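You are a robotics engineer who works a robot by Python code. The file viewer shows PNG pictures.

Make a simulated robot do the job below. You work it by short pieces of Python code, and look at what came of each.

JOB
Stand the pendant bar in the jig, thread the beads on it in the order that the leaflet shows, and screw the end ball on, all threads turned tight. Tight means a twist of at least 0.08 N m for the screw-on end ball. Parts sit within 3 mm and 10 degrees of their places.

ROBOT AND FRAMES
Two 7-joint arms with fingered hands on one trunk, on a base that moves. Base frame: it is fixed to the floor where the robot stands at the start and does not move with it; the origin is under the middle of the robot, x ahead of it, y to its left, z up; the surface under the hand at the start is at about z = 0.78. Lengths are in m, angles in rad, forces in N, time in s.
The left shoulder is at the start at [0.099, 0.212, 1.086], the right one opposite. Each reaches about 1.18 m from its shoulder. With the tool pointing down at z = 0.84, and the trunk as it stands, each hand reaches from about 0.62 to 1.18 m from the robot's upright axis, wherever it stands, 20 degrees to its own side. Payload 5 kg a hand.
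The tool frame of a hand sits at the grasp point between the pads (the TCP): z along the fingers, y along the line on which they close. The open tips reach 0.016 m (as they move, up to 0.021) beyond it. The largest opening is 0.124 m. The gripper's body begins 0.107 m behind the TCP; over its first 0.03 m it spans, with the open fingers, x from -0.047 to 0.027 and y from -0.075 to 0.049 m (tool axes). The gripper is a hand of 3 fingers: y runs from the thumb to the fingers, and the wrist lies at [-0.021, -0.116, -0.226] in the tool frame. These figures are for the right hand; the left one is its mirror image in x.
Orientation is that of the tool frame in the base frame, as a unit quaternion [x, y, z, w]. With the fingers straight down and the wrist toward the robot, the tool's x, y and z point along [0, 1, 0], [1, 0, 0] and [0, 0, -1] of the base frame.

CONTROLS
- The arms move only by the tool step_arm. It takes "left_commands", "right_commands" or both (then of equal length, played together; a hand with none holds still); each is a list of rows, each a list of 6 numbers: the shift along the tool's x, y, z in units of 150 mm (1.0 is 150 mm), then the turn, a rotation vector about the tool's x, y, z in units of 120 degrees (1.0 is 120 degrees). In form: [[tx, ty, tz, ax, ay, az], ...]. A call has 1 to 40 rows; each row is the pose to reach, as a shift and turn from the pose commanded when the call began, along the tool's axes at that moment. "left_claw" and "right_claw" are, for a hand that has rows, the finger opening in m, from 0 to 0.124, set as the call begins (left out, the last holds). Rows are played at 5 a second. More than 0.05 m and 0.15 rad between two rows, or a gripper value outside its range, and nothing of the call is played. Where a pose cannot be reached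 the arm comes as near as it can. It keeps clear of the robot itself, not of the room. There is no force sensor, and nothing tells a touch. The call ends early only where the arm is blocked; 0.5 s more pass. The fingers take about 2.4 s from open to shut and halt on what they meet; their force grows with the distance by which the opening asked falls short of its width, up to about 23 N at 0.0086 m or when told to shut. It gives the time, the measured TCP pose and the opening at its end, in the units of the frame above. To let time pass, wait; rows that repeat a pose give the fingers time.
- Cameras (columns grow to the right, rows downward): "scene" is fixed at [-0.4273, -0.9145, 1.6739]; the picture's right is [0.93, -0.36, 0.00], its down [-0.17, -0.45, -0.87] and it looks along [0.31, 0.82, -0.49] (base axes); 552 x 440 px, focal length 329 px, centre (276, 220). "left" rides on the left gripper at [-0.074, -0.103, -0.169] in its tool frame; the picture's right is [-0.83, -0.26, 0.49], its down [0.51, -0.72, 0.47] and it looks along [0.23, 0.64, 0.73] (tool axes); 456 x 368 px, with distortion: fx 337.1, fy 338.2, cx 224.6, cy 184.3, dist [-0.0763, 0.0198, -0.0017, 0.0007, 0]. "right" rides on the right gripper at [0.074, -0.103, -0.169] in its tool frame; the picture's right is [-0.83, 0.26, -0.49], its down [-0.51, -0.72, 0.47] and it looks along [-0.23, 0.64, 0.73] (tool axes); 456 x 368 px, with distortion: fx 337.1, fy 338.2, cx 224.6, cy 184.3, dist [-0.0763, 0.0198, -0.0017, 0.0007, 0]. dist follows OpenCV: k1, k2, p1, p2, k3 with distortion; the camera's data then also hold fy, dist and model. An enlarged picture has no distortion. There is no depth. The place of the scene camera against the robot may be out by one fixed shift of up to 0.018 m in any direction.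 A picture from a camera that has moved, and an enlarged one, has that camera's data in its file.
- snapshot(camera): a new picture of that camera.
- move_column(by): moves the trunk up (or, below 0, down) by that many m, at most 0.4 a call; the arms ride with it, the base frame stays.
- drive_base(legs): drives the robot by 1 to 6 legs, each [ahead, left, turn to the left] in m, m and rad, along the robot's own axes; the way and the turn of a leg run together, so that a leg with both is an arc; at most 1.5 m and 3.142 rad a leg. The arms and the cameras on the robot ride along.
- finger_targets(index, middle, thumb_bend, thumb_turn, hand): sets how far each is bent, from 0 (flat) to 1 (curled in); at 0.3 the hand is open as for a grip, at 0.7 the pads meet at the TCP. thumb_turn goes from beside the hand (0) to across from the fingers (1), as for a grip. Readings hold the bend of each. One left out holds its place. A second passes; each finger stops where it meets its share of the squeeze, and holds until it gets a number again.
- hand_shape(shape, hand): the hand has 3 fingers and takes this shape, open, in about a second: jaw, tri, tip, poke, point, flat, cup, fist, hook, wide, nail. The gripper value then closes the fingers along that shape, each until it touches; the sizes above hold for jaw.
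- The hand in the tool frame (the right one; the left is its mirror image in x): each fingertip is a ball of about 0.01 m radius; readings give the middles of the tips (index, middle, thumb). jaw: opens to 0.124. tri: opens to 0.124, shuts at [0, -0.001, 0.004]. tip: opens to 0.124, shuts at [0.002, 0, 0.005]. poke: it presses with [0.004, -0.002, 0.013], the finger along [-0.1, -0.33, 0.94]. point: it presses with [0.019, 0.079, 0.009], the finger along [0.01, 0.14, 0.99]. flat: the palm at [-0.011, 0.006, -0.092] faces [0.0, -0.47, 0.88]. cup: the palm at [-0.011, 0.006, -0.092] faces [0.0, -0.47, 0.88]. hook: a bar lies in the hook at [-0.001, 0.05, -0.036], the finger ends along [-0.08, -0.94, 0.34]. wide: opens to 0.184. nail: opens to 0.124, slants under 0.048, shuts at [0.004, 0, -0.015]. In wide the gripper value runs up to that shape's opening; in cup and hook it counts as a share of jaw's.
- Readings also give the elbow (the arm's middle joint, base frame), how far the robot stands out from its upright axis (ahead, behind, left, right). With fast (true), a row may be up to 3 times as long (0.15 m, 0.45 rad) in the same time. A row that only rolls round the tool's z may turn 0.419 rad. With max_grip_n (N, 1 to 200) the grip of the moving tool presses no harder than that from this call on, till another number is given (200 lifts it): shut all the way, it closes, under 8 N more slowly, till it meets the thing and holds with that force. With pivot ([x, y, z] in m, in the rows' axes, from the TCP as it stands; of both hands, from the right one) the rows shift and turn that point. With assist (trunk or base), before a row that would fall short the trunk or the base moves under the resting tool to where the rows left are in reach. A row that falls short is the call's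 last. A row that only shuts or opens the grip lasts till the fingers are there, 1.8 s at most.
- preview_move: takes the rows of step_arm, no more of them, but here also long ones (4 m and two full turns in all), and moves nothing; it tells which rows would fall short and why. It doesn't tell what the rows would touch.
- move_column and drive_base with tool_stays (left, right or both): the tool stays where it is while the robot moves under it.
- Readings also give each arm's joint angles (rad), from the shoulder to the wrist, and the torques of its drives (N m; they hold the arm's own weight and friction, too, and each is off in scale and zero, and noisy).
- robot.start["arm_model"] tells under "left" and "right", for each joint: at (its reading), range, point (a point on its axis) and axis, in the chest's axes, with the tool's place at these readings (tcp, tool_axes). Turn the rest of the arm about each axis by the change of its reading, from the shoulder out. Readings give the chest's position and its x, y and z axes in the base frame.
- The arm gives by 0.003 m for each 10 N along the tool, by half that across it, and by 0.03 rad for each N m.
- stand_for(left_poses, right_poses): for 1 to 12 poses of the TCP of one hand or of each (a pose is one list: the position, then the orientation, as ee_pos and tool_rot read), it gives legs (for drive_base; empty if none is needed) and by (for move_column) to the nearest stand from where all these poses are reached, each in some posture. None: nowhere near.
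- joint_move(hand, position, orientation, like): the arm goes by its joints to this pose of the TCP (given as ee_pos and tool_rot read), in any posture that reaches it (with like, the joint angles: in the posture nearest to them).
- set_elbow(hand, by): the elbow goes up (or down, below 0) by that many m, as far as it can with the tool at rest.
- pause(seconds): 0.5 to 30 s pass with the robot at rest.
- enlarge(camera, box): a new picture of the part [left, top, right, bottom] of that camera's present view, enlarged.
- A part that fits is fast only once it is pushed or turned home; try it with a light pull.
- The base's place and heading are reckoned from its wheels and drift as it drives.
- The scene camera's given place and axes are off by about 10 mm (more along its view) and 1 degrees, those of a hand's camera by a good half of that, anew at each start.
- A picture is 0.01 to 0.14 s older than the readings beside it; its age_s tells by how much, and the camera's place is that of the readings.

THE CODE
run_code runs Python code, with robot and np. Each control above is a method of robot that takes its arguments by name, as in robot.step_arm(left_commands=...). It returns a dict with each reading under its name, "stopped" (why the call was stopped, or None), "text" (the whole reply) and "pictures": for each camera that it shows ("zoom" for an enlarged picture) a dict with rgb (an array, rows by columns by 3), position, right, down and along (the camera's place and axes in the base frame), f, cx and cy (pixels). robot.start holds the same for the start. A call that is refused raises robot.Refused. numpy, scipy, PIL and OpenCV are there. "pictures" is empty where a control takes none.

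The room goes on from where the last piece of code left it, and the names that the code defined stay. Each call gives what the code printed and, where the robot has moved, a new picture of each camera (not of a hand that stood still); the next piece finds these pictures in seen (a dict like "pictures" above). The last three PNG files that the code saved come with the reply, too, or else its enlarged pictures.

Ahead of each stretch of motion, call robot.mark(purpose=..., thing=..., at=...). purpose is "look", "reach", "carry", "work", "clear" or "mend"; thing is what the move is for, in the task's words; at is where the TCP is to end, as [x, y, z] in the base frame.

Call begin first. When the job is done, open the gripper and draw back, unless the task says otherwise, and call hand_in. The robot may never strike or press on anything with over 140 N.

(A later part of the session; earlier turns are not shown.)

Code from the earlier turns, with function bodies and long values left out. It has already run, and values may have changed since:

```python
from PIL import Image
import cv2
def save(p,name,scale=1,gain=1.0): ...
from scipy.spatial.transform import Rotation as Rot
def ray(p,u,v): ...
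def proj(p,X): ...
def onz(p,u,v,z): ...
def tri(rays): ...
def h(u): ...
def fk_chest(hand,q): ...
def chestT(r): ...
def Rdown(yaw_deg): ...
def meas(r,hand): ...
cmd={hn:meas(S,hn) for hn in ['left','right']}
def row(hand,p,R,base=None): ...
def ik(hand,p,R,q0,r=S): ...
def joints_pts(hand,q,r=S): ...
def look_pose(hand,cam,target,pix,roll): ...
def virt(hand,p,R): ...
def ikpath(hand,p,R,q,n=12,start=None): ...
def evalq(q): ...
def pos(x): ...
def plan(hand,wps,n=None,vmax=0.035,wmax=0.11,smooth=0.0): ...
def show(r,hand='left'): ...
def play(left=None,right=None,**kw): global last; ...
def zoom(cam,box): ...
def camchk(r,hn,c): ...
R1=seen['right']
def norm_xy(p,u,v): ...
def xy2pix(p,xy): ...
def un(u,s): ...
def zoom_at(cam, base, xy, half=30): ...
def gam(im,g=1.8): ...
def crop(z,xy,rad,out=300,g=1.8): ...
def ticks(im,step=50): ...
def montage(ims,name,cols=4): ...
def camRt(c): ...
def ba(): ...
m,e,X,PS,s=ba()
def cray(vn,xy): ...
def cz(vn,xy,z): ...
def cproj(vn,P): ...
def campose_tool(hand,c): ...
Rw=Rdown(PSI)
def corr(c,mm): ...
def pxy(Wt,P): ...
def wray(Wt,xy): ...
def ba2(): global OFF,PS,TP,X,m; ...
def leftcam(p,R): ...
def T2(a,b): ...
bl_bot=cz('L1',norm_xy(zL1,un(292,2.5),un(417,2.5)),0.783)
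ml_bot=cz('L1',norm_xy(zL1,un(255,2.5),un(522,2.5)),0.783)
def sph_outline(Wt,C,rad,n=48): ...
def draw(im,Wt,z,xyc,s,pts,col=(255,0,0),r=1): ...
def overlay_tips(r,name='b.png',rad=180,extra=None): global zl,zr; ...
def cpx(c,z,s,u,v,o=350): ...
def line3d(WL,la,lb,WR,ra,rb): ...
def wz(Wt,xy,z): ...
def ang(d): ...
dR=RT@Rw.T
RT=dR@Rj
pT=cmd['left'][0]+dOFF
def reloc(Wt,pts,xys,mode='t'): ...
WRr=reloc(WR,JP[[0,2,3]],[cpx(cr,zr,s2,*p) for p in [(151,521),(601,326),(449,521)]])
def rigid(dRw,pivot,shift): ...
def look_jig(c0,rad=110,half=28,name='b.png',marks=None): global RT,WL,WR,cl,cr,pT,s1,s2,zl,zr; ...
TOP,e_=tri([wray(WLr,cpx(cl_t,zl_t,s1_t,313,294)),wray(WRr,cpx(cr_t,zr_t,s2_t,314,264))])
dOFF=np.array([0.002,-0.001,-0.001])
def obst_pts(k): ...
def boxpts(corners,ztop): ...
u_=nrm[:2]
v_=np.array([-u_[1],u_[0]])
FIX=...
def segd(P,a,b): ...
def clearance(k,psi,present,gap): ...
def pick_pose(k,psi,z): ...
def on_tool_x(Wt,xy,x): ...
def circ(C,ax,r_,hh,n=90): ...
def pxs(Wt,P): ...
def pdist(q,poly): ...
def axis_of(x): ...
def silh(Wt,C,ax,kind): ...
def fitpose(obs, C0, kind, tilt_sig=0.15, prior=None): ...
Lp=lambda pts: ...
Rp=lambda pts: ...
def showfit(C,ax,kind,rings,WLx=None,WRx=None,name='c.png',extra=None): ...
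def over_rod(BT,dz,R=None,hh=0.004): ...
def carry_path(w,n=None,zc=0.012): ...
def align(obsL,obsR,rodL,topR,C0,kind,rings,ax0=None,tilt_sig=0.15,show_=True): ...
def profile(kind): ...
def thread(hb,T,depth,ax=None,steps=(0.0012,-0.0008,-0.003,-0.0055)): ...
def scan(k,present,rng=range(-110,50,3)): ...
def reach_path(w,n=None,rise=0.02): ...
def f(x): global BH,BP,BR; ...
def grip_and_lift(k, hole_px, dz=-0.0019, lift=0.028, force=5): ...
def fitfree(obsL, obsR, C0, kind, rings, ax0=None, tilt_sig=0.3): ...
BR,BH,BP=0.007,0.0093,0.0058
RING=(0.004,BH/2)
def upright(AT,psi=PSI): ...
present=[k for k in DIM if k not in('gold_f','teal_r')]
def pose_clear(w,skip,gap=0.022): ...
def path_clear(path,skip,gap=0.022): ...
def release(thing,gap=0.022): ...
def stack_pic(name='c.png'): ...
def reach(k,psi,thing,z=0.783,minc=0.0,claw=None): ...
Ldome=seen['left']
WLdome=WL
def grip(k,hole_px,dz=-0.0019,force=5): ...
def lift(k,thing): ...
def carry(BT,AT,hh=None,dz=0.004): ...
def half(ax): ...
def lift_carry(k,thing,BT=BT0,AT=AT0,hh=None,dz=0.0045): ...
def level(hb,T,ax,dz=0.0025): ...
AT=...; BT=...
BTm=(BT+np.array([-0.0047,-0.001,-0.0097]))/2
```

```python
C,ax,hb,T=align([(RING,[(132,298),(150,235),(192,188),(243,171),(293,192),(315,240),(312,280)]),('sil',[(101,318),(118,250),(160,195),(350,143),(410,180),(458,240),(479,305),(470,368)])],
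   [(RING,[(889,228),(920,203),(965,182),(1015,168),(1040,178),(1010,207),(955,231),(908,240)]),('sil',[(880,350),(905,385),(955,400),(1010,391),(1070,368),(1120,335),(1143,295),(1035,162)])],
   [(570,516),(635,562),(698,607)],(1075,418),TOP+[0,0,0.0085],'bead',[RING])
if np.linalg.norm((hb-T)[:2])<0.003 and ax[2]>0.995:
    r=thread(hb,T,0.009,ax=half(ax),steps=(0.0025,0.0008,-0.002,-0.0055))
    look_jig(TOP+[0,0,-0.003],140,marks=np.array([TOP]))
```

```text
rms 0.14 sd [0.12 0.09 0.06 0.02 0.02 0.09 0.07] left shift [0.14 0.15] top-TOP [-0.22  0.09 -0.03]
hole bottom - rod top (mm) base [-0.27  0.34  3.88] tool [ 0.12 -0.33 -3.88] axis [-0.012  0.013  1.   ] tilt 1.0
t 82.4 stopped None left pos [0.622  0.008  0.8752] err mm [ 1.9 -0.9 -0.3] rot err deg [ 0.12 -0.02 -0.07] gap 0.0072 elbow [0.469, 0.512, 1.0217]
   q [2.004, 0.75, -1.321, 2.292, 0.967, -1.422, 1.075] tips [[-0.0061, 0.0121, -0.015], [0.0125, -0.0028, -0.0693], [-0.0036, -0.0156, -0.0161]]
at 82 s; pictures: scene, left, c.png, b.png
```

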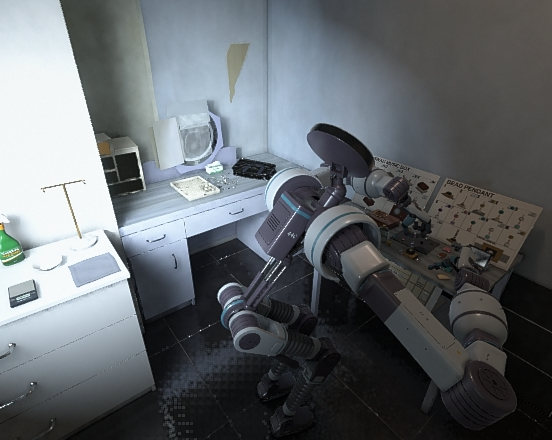

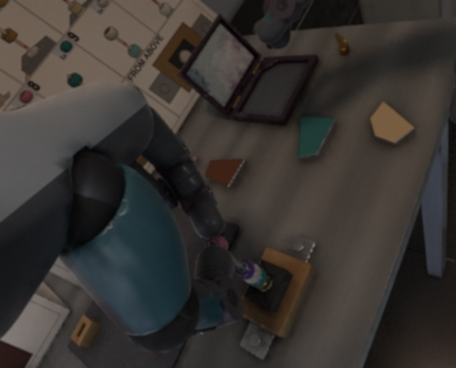

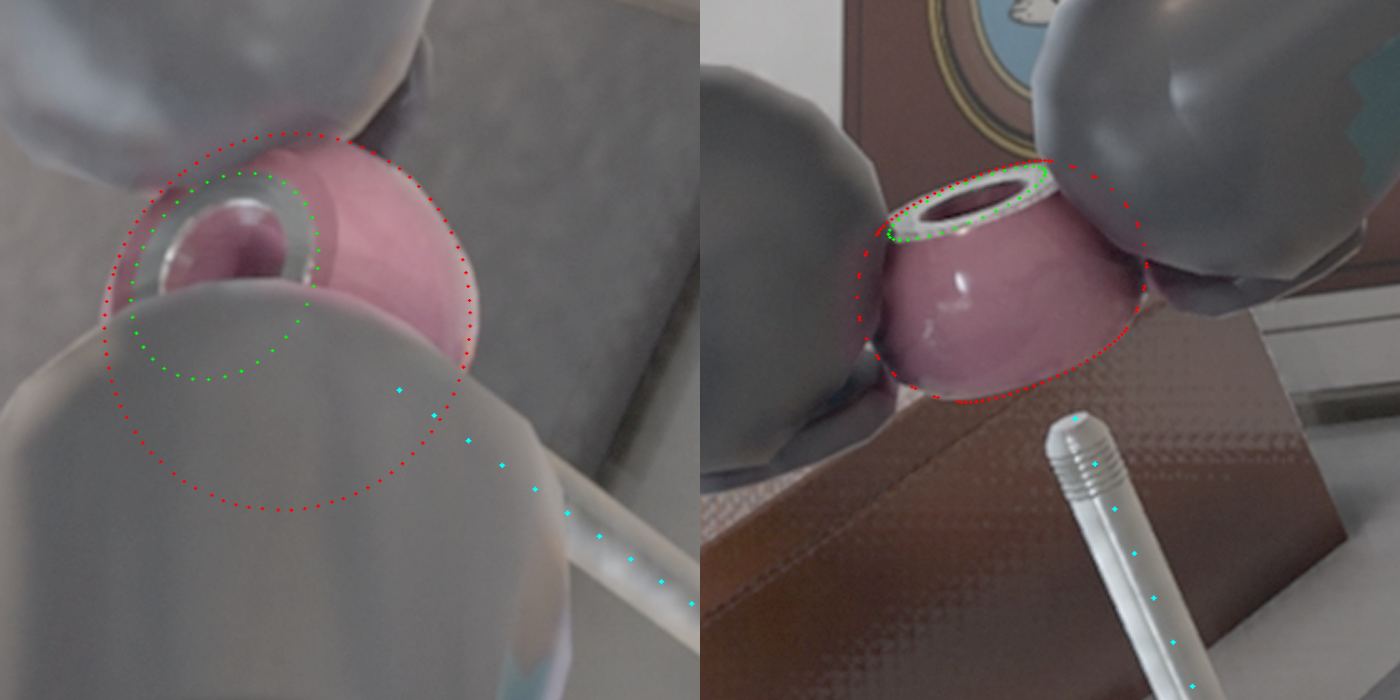

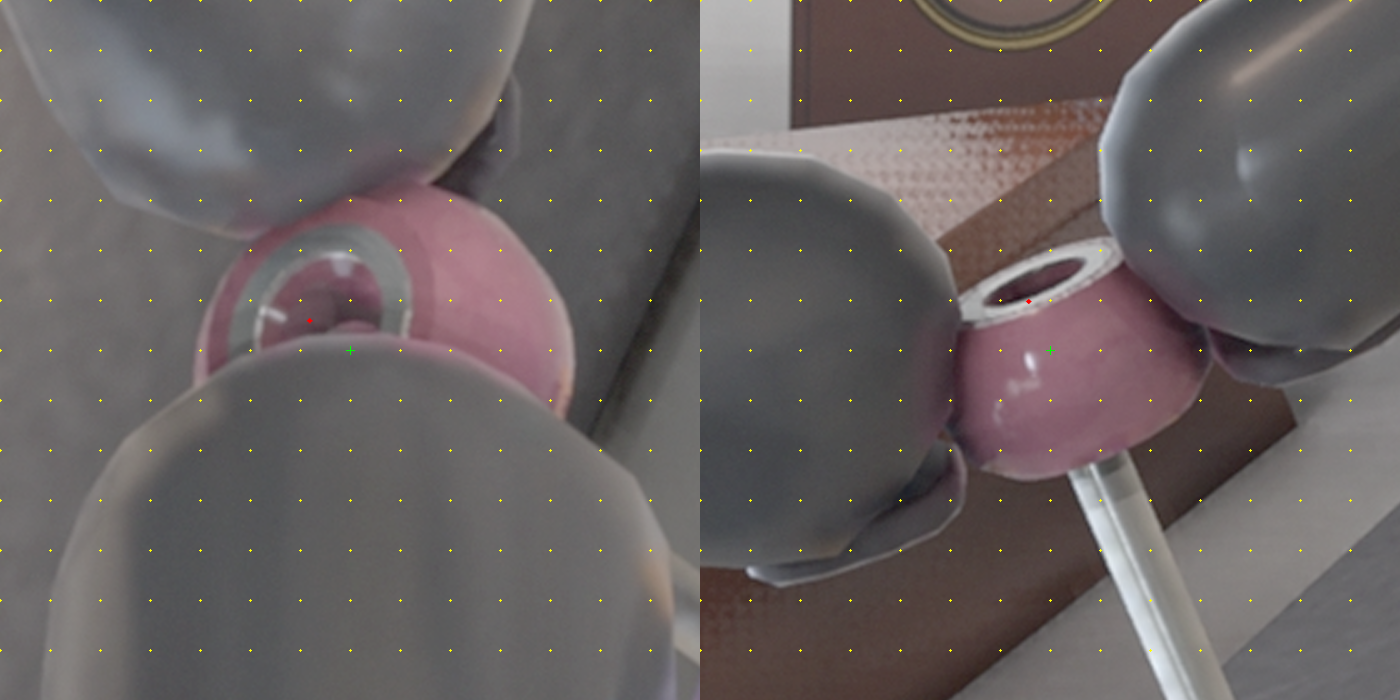

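```python
release('pink bead (step 7)'); stack_pic('a.png')
# finger joints from the earlier side picture
_pT,_RT=pT,RT
pT=np.array([X['gold_f'][0],X['gold_f'][1],0.83])-Rw@np.array([-0.003,0,0]); RT=dR@Rw
c0=pT+RT@np.array([-0.004,0,-0.03]); cr_=pxy(WRr,c0); f_=1100/(2*220)
ztmp=zoom_at('right',R1,cr_,60)
for nm,p,x in [('idx DIP',(836,517),-0.0165),('idx DIP edge',(836+52,517),-0.0165),('idx PIP',(892,323),-0.0175),('th IP',(218,748),-0.016),('th IP edge',(218,822),-0.016),('th MCP',(55,497),-0.018)]:
    P=on_tool_x(WRr,cr_+(np.array(p)-550)/f_/ztmp['f'],x); print(nm,(RT.T@(P-pT)*1000).round(1))
pT,RT=_pT,_RT
im=cv2.resize(gam(Ldome['rgb'],1.9),None,fx=2.5,fy=2.5,interpolation=cv2.INTER_CUBIC)
for n,colr in (('dome',(255,0,0)),('box',(0,255,0)),('block',(255,255,0))):
    for P in FIX[n]:
        xy_=pxy(WLdome,P)
        if np.abs(xy_).max()<0.9:
            u,v=xy2pix(Ldome,xy_); cv2.circle(im,(int((u+.5)*2.5),int((v+.5)*2.5)),1,colr,-1)
Image.fromarray(im).save('b.png')
c=pxy(WRr,[0.62,0.17,0.81]); z=zoom('right',[0,215,110,345]); im=cv2.resize(gam(z['rgb'],1.8),None,fx=2.5,fy=2.5,interpolation=cv2.INTER_CUBIC)
for n,colr in (('dome',(255,0,0)),('box',(0,255,0))):
    for P in FIX[n]:
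        u,v=xy2pix(z,pxy(WRr,P)); cv2.circle(im,(int((u+.5)*2.5),int((v+.5)*2.5)),1,colr,-1)
Image.fromarray(im).save('c.png')
```

```text
t 84.1 stopped None left pos [0.6218 0.0079 0.8749] err mm [ 1.7 -1.  -0.6] rot err deg [ 0.12 -0.02 -0.17] gap 0.0222 elbow [0.469, 0.512, 1.0217]
   q [2.004, 0.75, -1.321, 2.292, 0.967, -1.422, 1.075] tips [[-0.0056, 0.0202, -0.0149], [0.0128, -0.0042, -0.057], [-0.0027, -0.0222, -0.0159]]
idx DIP [-16.5  39.4 -20.6]
idx DIP edge [-16.5  47.1 -17.1]
idx PIP [-17.5  57.3 -46.3]
th IP [-16.  -51.9 -26.5]
th IP edge [-16.  -55.6 -16.6]
th MCP [-18.  -57.3 -68.2]
at 84 s; pictures: scene, left, a.png, b.png, c.png
```

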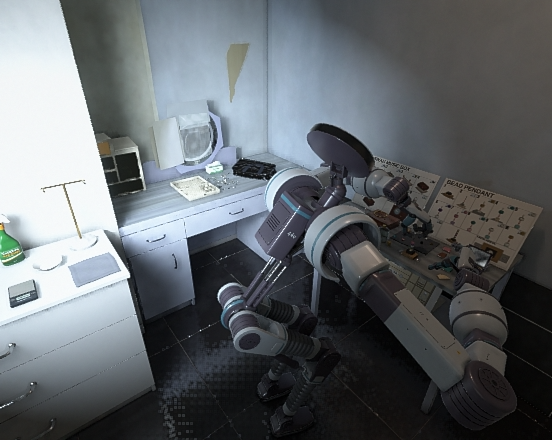

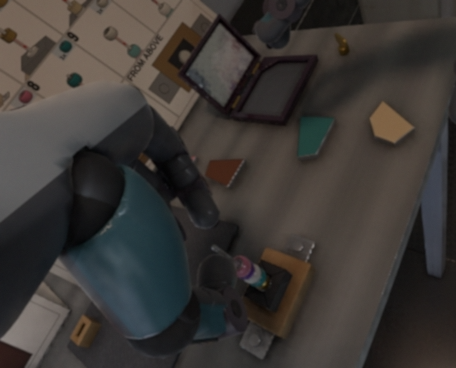

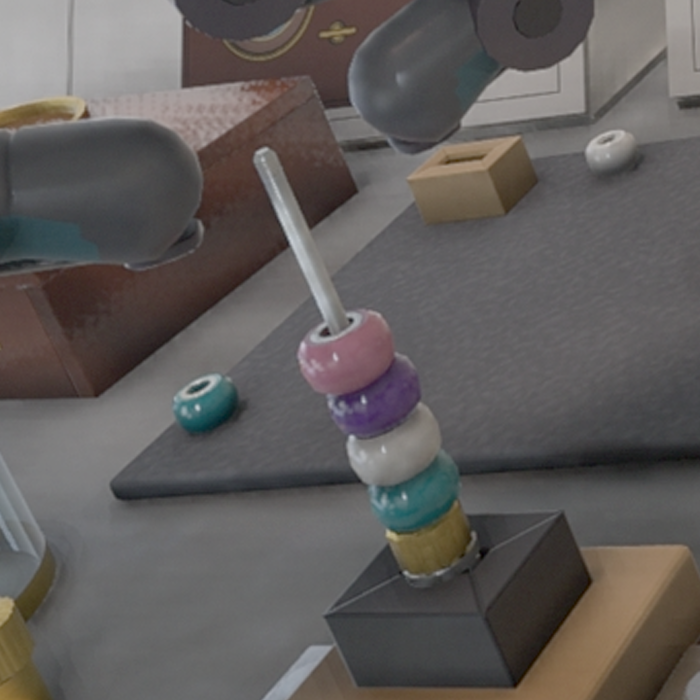

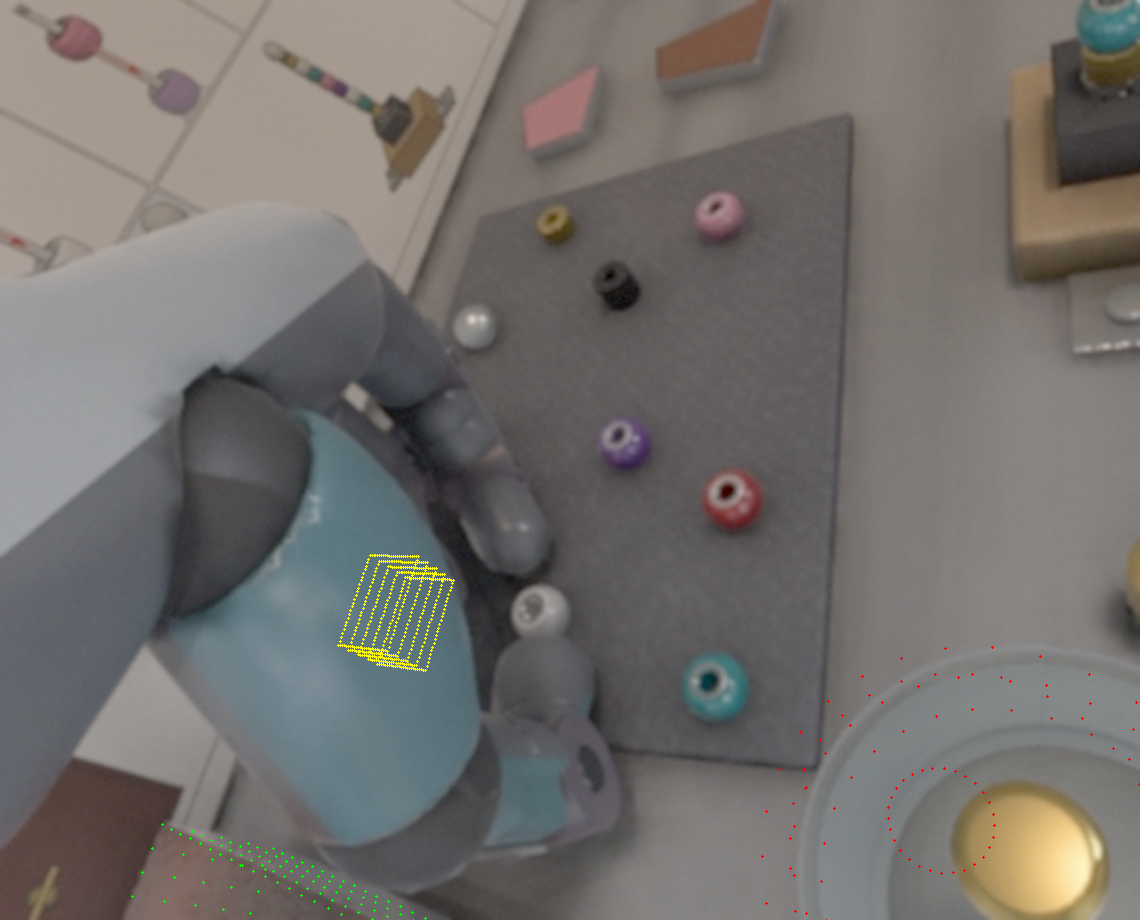

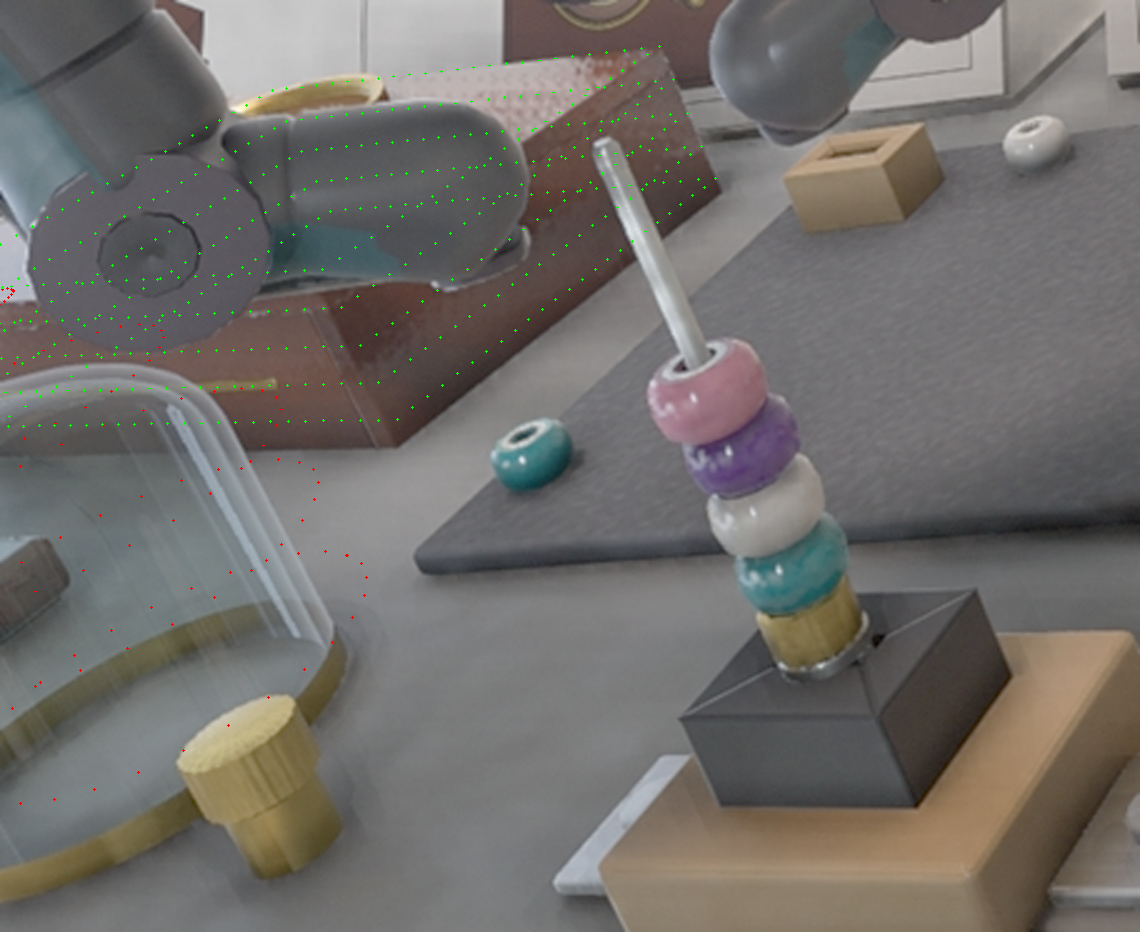

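```python
FIX['dome']=np.array([[0.587+rr_*np.cos(t),0.168+rr_*np.sin(t),z] for t in np.linspace(0,6.28,60) for rr_,z in[(0.034,0.785),(0.033,0.80),(0.033,0.815),(0.031,0.83),(0.022,0.845),(0.007,0.866)]])
kn=wz(WRr,norm_xy(z,un(285,2.5),un(845,2.5)),0.783); print('knob',kn)
FIX['knob']=np.array([[kn[0]+0.008*np.cos(t),kn[1]+0.008*np.sin(t),zz_] for t in np.linspace(0,6.28,16) for zz_ in (0.79,0.803)])
def cyld(P,c,r_,hw):
    d=P-np.array(c); a=np.abs(d[:,0])-hw; b=np.hypot(d[:,1],d[:,2])-r_
    return np.where((a>0)|(b>0),np.hypot(np.maximum(a,0),np.maximum(b,0)),np.maximum(a,b))
def pose_clear(w,skip,gap=0.022):
    p,R=w; c=p+dOFF+R@np.array([-0.004,-0.0008,-0.0045]); g=gap/2
    caps=[((0,-g-.011,-.012),(0,-g-.039,-.022),.011),((0,-g-.039,-.022),(0,-g-.045,-.064),.0135),((0,-g-.045,-.064),(0,-.05,-.11),.018),
          ((-.001,g+.0093,-.0105),(-.001,g+.029,-.0165),.009),((0,g+.029,-.0165),(0,g+.047,-.042),.010),((0.0,g+.047,-.042),(0.0,.04,-.1),.013),((.02,.045,-.045),(.02,.005,-.04),.012),((.02,.045,-.045),(.02,.04,-.1),.013),
          ((.014,.02,-.12),(.025,-.116,-.222),.045),((.025,-.116,-.222),(.025,-.116,-.223),.07),((-.07,-.102,-.165),(-.07,-.102,-.166),.025)]
    cyls=[((0,-g-.039,-.022),.011,.013),((-.001,g+.029,-.0163),.0087,.011),((0,g+.047,-.042),.01,.012)]
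    best=(9,'')
    for n,P in [(n,obst_pts(n)) for n in present if n!=skip]+list(FIX.items()):
        Pt=(P-c)@R
        best=min(best,(min([(segd(Pt,np.array(a),np.array(b))-rd).min() for a,b,rd in caps]+[cyld(Pt,*cy).min() for cy in cyls]),n))
    return best
def scan(k,rng):
    print(k,[(p,int(round(c[0]*1000)),c[1][:4]) for p in rng for c in [pose_clear(pick_pose(k,p,0.7805),k)]])
print(present)
scan('teal_l',range(-135,70,8)); scan('white_b',range(-135,70,8)); scan('gold_r',range(-100,50,8))
q=np.array(last['left_joint angles'])
for k,psi in (('teal_l',47),('teal_l',-125),('white_b',-115),('white_b',-8),('white_b',49)):
    w=pick_pose(k,psi,0.783); qq,e_=ikpath('left',*w,q); print(k,psi,qq.round(2),round(e_,2),joints_pts('left',qq)[3],robot.preview_move(left_commands=[row('left',*x) for x in reach_path(w)])['text'][:60])
```

```text
knob [0.5803 0.1071 0.783 ]
['teal_l', 'white_b', 'red', 'gold_r', 'black', 'ball']
teal_l [(-135, 11, 'dome'), (-127, 14, 'box'), (-119, 9, 'box'), (-111, 5, 'box'), (-103, 2, 'box'), (-95, 0, 'box'), (-87, -2, 'red'), (-79, -3, 'red'), (-71, -4, 'red'), (-63, -4, 'red'), (-55, -3, 'red'), (-47, -4, 'dome'), (-39, -12, 'dome'), (-31, -12, 'dome'), (-23, -13, 'dome'), (-15, -9, 'dome'), (-7, -10, 'dome'), (1, -12, 'dome'), (9, -13, 'dome'), (17, -13, 'dome'), (25, -7, 'dome'), (33, 0, 'dome'), (41, 7, 'dome'), (49, 9, 'box'), (57, 6, 'box'), (65, 3, 'box')]
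white_b [(-135, -22, 'leaf'), (-127, -17, 'leaf'), (-119, -10, 'leaf'), (-111, -1, 'leaf'), (-103, 4, 'bloc'), (-95, 1, 'bloc'), (-87, -2, 'bloc'), (-79, -5, 'bloc'), (-71, -9, 'bloc'), (-63, -10, 'bloc'), (-55, -10, 'bloc'), (-47, -10, 'bloc'), (-39, -9, 'bloc'), (-31, -11, 'bloc'), (-23, -7, 'bloc'), (-15, -2, 'bloc'), (-7, 1, 'leaf'), (1, -1, 'leaf'), (9, -3, 'leaf'), (17, -3, 'leaf'), (25, -2, 'leaf'), (33, -1, 'leaf'), (41, 1, 'leaf'), (49, 4, 'leaf'), (57, 7, 'leaf'), (65, 10, 'leaf')]
gold_r [(-100, -5, 'ball'), (-92, -4, 'ball'), (-84, -2, 'ball'), (-76, 1, 'ball'), (-68, 6, 'ball'), (-60, 5, 'blac'), (-52, 0, 'blac'), (-44, -2, 'blac'), (-36, -4, 'blac'), (-28, -5, 'blac'), (-20, -4, 'blac'), (-12, -1, 'blac'), (-4, 2, 'blac'), (4, 8, 'blac'), (12, 13, 'blac'), (20, 18, 'leaf'), (28, 19, 'leaf'), (36, 14, 'ball'), (44, 9, 'ball')]
teal_l 47 [ 2.    0.78 -1.53  2.21  0.86 -1.96  2.14] 0.0 [0.4571 0.5226 1.0154] every row is in reach
left fingertips at the last pose, as n
teal_l -125 [ 1.85  0.85 -1.25  1.75  1.97 -1.5  -1.32] 0.0 [0.4242 0.5468 0.9769] every row is in reach
left fingertips at the last pose, as n
white_b -115 [ 1.89  0.68 -1.23  1.42  1.93 -1.5  -1.32] 0.0 [0.4762 0.4863 0.9753] every row is in reach
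left fingertips at the last pose, as n
white_b -8 [ 1.9   0.88 -1.36  1.98  0.85 -1.25  1.01] 0.0 [0.4192 0.5562 0.9928] every row is in reach
left fingertips at the last pose, as n
white_b 49 [ 1.89  0.65 -1.35  1.89  0.74 -1.95  1.91] 0.0 [0.4854 0.4712 0.9708] every row is in reach
left fingertips at the last pose, as n
at 84 s; pictures: scene
```

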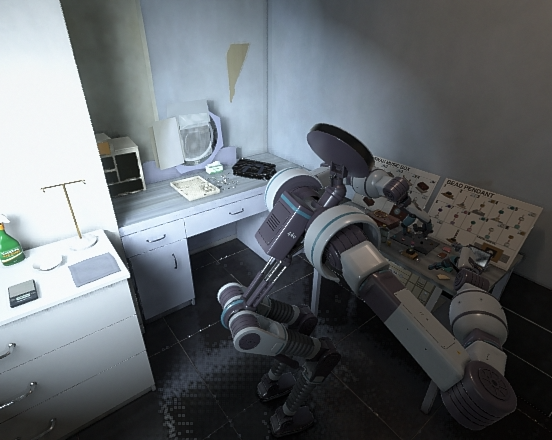

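```python
def reach_path(w,n=None,rise=0.02,hc=0.04):
    p0,Ra=cmd['left']; p1,R1_=w; d=(p1-p0)*[1,1,0]; L=np.linalg.norm(d)
    rv=Rot.from_matrix(R1_@Ra.T).as_rotvec(); Rm=lambda t: Rot.from_rotvec(rv*t).as_matrix()@Ra
    big=np.linalg.norm(rv)>0.6
    a=p0+[0,0,rise]+d/L*0.003
    f=min(0.085/L,0.75)
    b=p0+d*f; b[2]=p0[2]+rise
    c=p1+[0,0,0.06 if big else hc]-d/L*0.003
    return plan('left',[(a,Rm(0.06 if big else 0.03)),(b,Rm(min(1,f*1.2) if big else f)),(c,R1_),(p1,R1_)],n=n,wmax=0.12)
r=reach('teal_l',46,'teal bead (step 8)',minc=4)
```

```text
clearance [(10, 'jig'), (15, 'jig'), (18, 'jig'), (19, 'jig'), (21, 'jig'), (25, 'jig'), (31, 'jig'), (40, 'jig'), (51, 'jig'), (57, 'jig'), (64, 'jig'), (62, 'dome'), (46, 'dome'), (33, 'dome'), (24, 'dome'), (14, 'dome'), (11, 'dome'), (11, 'dome'), (11, 'dome')]
t 88.3 stopped None left pos [0.6507 0.1608 0.7837] err mm [ 0.2 -0.1 -0.3] rot err deg [0.15 0.06 0.06] gap 0.0228 elbow [0.4689, 0.5138, 1.1099]
   q [2.292, 0.754, -1.862, 2.21, 0.991, -1.772, 2.264] tips [[-0.005, 0.0213, -0.0147], [0.0128, -0.0042, -0.057], [-0.0027, -0.0222, -0.0159]]
at 88 s; pictures: scene, left, b.png
```

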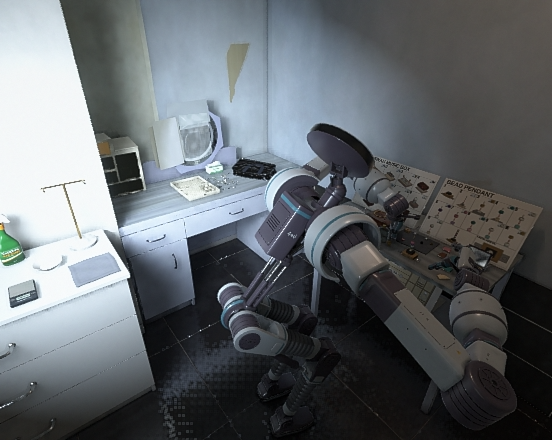

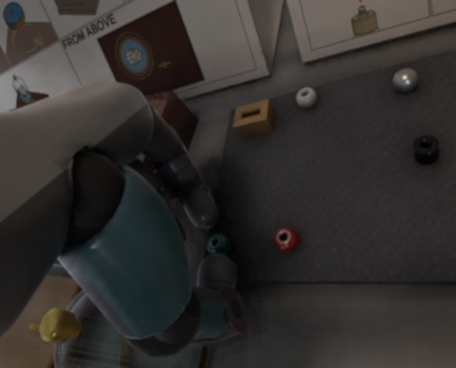

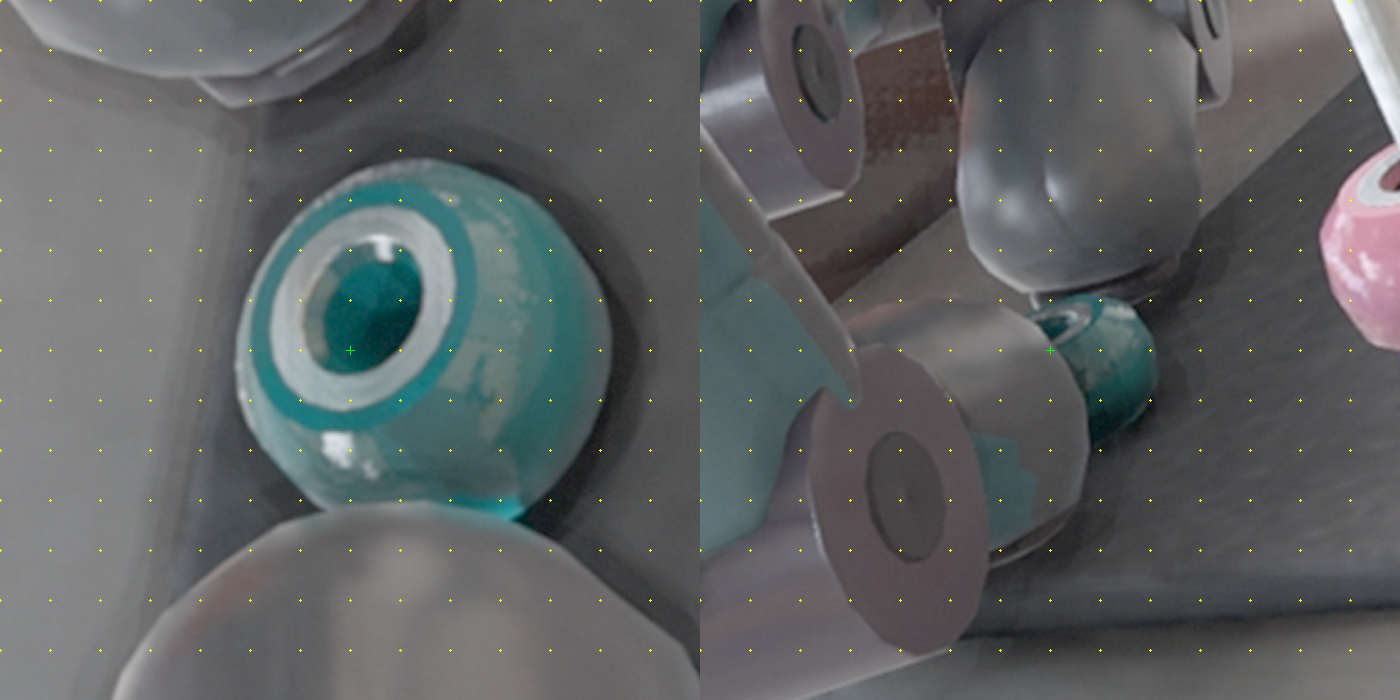

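```python
grip('teal_l',(363,307),dz=-0.003); lift('teal_l','teal bead (step 8)')
```

```text
offset in pinch mm [-1.74  0.15  0.  ]
t 88.9 stopped None left pos [0.6517 0.1606 0.7812] err mm [-0.1  0.8  0.2] rot err deg [ 0.11 -0.04  0.06] gap 0.0233 elbow [0.4739, 0.5149, 1.1063]
   q [2.286, 0.752, -1.864, 2.206, 0.986, -1.768, 2.264] tips [[-0.005, 0.0213, -0.0147], [0.0128, -0.0042, -0.057], [-0.0027, -0.0222, -0.0159]]
t 90.4 stopped None left pos [0.652  0.1596 0.7801] err mm [ 0.2 -0.2 -0.9] rot err deg [ 0.11 -0.04  0.06] gap 0.0063 elbow [0.4688, 0.5142, 1.1102]
   q [2.286, 0.752, -1.862, 2.206, 0.986, -1.77, 2.265] tips [[-0.0065, 0.0119, -0.0148], [0.0124, -0.0054, -0.0615], [-0.0035, -0.0162, -0.0162]]
t 91.7 stopped None left pos [0.6522 0.1599 0.8074] err mm [ 0.4  0.1 -0.6] rot err deg [ 0.11 -0.04 -0.05] gap 0.0061 elbow [0.469, 0.5168, 1.1211]
   q [2.321, 0.757, -1.841, 2.213, 1.03, -1.785, 2.248] tips [[-0.0066, 0.0125, -0.0137], [0.013, -0.0039, -0.0672], [-0.0024, -0.0156, -0.0164]]
at 92 s; pictures: scene, left, b.png
```

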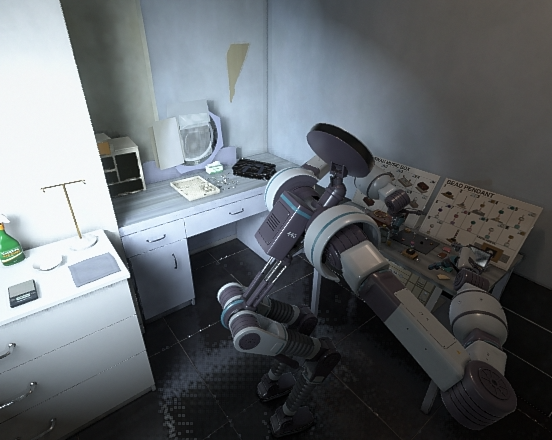

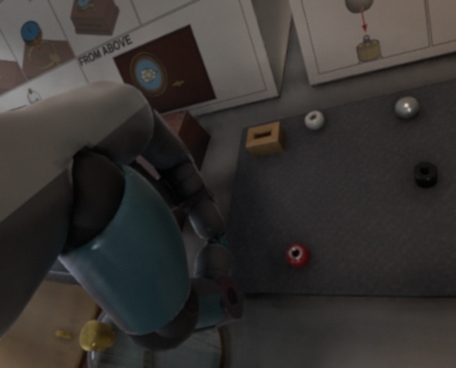

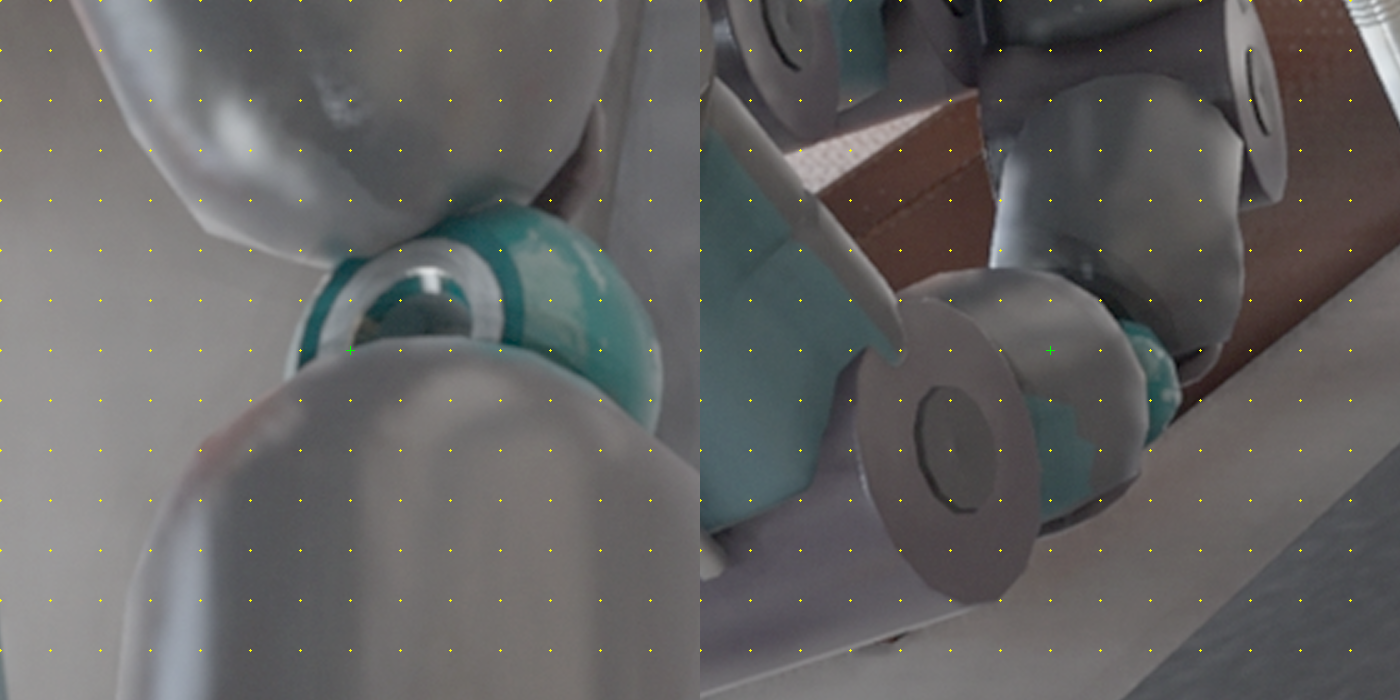

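```python
BT0=np.array([-0.0047,-0.0015,-0.0101]); AT0=np.array([-0.01,0.01,-1.]); AT0/=np.linalg.norm(AT0)
def carry2(BT=BT0,AT=AT0,hh=None,dz=0.004,minc=5):
    w=over_rod(BT,dz,upright(AT),hh or BH/2)
    p0,Ra=cmd['left']; p1,R1_=w; d=(p1-p0)*[1,1,0]; L=np.linalg.norm(d)
    rv=Rot.from_matrix(R1_@Ra.T).as_rotvec(); Rm=lambda t: Rot.from_rotvec(rv*t).as_matrix()@Ra
    a=p0+d*0.06; a[2]=p1[2]-0.012
    b=p0+d*0.55; b[2]=p1[2]+0.014
    c=p1+[0,0,0.005]-d/L*0.002
    path=plan('left',[(a,Rm(0.12)),(b,Rm(0.7)),(c,R1_),(p1,R1_)],wmax=0.12); pc=path_clear(path,None,0.008); print(pc)
    if min(c[0] for c in pc)<minc: return
    r=play(path); look_jig(TOP+[0,0,0.004],140,marks=np.array([TOP]))
present.remove('teal_l'); carry2()
```

```text
[(14, 'dome'), (17, 'dome'), (27, 'dome'), (40, 'dome'), (46, 'dome'), (51, 'dome'), (57, 'dome'), (63, 'dome'), (70, 'dome'), (77, 'dome'), (70, 'jig'), (58, 'jig'), (44, 'jig'), (30, 'jig'), (20, 'jig'), (15, 'jig'), (12, 'jig'), (9, 'jig')]
t 95.6 stopped None left pos [0.6213 0.0093 0.8876] err mm [ 1.8 -0.3 -1. ] rot err deg [-0.16  0.25  0.34] gap 0.0061 elbow [0.4614, 0.5155, 1.154]
   q [2.388, 0.763, -1.723, 2.292, 1.047, -1.185, 1.241] tips [[-0.0066, 0.0125, -0.0137], [0.013, -0.0039, -0.0672], [-0.0024, -0.0156, -0.0164]]
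at 96 s; pictures: scene, left, b.png
```

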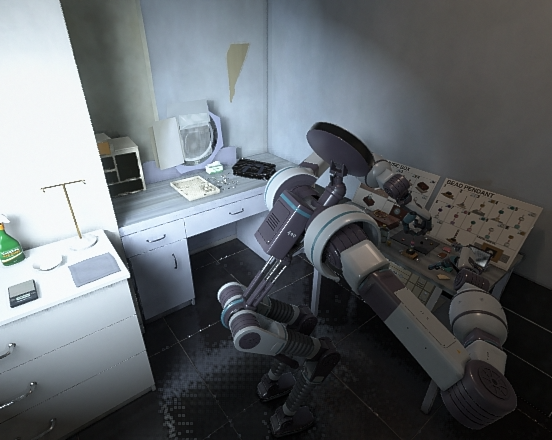

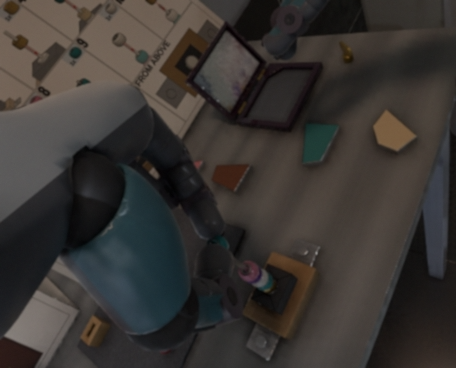

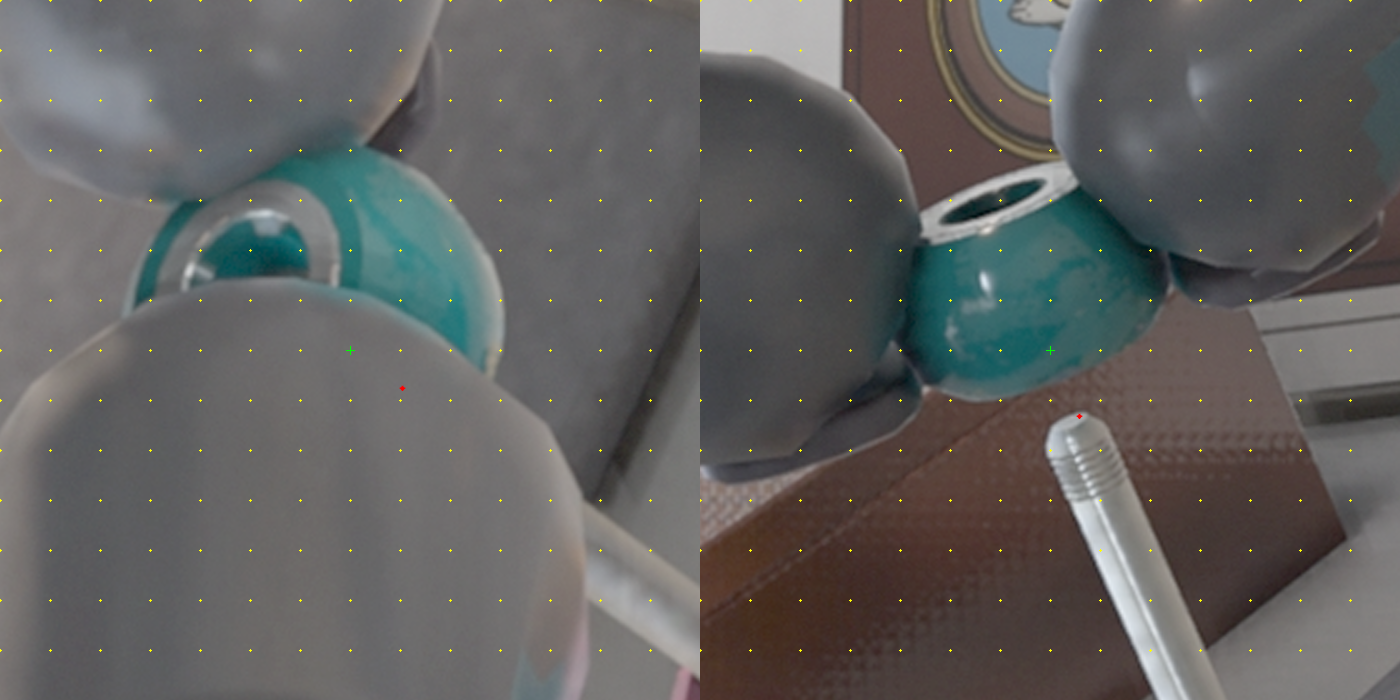

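```python
C,ax,hb,T=align([(RING,[(155,292),(175,235),(215,195),(268,179),(318,200),(339,245),(338,283)]),('sil',[(123,315),(140,255),(178,204),(375,149),(435,185),(483,247),(504,312),(494,375)])],
   [(RING,[(920,222),(945,201),(990,181),(1040,167),(1060,178),(1030,205),(980,231),(932,242)]),('sil',[(903,350),(928,388),(978,402),(1030,393),(1090,369),(1142,335),(1167,290),(1060,162)])],
   [(590,549),(645,588),(698,625)],(1076,419),TOP+[0,0,0.0085],'bead',[RING])
if np.linalg.norm((hb-T)[:2])<0.003 and ax[2]>0.995:
    r=thread(hb,T,0.009,ax=half(ax),steps=(0.0025,0.0008,-0.002,-0.0055))
    look_jig(TOP+[0,0,-0.003],140,marks=np.array([TOP]))
```

```text
rms 0.13 sd [0.13 0.09 0.06 0.02 0.02 0.1  0.07] left shift [-0.16 -1.14] top-TOP [-0.2   0.06 -0.09]
hole bottom - rod top (mm) base [ 0.3  -0.84  3.69] tool [-0.67  0.66 -3.68] axis [-0.031  0.023  0.999] tilt 2.2
t 97.0 stopped None left pos [0.62   0.0112 0.8753] err mm [ 0.9  0.7 -0.6] rot err deg [0.1  0.08 0.25] gap 0.0061 elbow [0.4678, 0.5125, 1.1509]
   q [2.372, 0.756, -1.731, 2.285, 1.038, -1.19, 1.236] tips [[-0.0066, 0.0125, -0.0137], [0.013, -0.0039, -0.0672], [-0.0024, -0.0156, -0.0164]]
at 97 s; pictures: scene, left, c.png, b.png
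```

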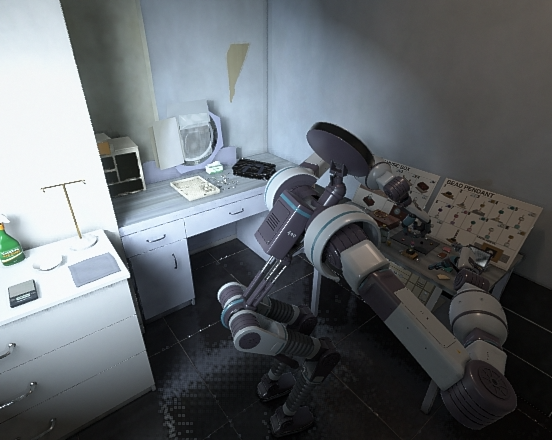

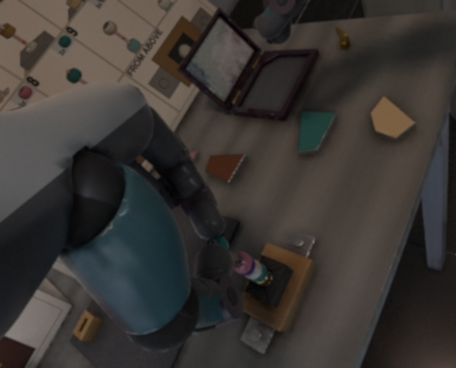

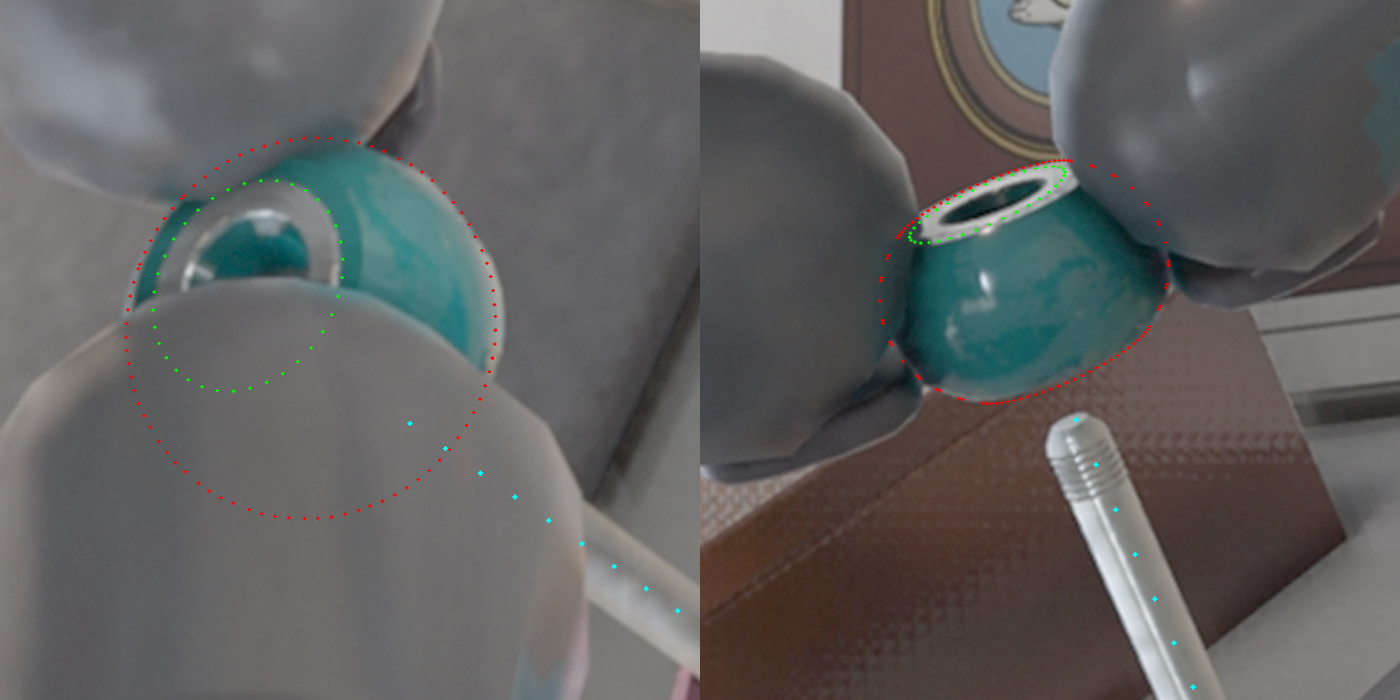

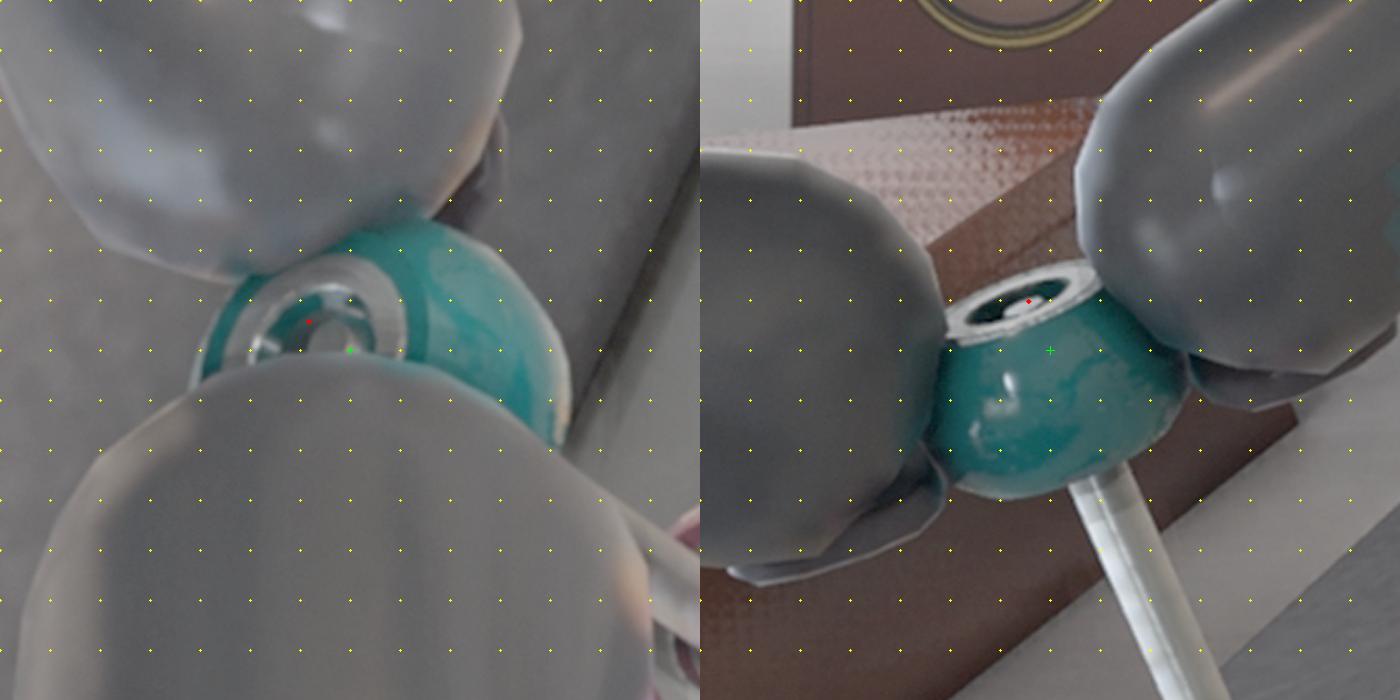

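```python
release('teal bead (step 8)'); stack_pic('a.png')
FIX['leaflet2']=np.array([[*(ml_bot[:2]+v_*s_+u_*hh*0.56),0.783+hh] for s_ in np.linspace(0,0.2,60) for hh in np.linspace(0,0.26,60)])
FIX['leaflet']=np.array([[*(bl_bot[:2]+v_*s_+u_*hh*0.535),0.783+hh] for s_ in np.linspace(-0.25,0.0,70) for hh in np.linspace(0,0.265,60)])
scan('white_b',range(-15,80,5))
r=reach('white_b',62,'white bead (step 9)',minc=4)
```

```text
t 98.4 stopped None left pos [0.62   0.0111 0.8752] err mm [ 0.9  0.6 -0.7] rot err deg [0.1  0.08 0.25] gap 0.0215 elbow [0.4678, 0.5125, 1.1509]
   q [2.37, 0.756, -1.731, 2.285, 1.04, -1.19, 1.236] tips [[-0.0042, 0.0208, -0.0138], [0.0129, -0.0037, -0.0577], [-0.0026, -0.0226, -0.0162]]
white_b [(-15, -2, 'bloc'), (-10, 0, 'bloc'), (-5, 0, 'leaf'), (0, -2, 'leaf'), (5, -3, 'leaf'), (10, -4, 'leaf'), (15, -4, 'leaf'), (20, -4, 'leaf'), (25, -3, 'leaf'), (30, -1, 'leaf'), (35, 2, 'leaf'), (40, 4, 'leaf'), (45, 3, 'leaf'), (50, 3, 'leaf'), (55, 5, 'leaf'), (60, 6, 'leaf'), (65, 9, 'leaf'), (70, 9, 'bloc'), (75, 8, 'bloc')]
clearance [(11, 'jig'), (14, 'jig'), (18, 'jig'), (18, 'jig'), (17, 'jig'), (18, 'jig'), (22, 'jig'), (28, 'jig'), (30, 'jig'), (37, 'jig'), (48, 'jig'), (65, 'jig'), (85, 'jig'), (79, 'leaf'), (64, 'leaf'), (50, 'leaf'), (41, 'leaf'), (34, 'leaf'), (24, 'leaf'), (15, 'bloc'), (10, 'leaf'), (8, 'leaf')]
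Traceback (most recent call last):
  File "code79", line 6, in <module>
    r=reach('white_b',62,'white bead (step 9)',minc=4)
  File "code58", line 26, in reach
    r=play(path) if claw is None else play(path,left_claw=claw)
      ~~~~^^^^^^
  File "code9", line 35, in play
    r=robot.step_arm(**a,**kw)
Refused: row 13 steps farther than a row can; nothing moved
at 98 s; pictures: scene, left, a.png
```

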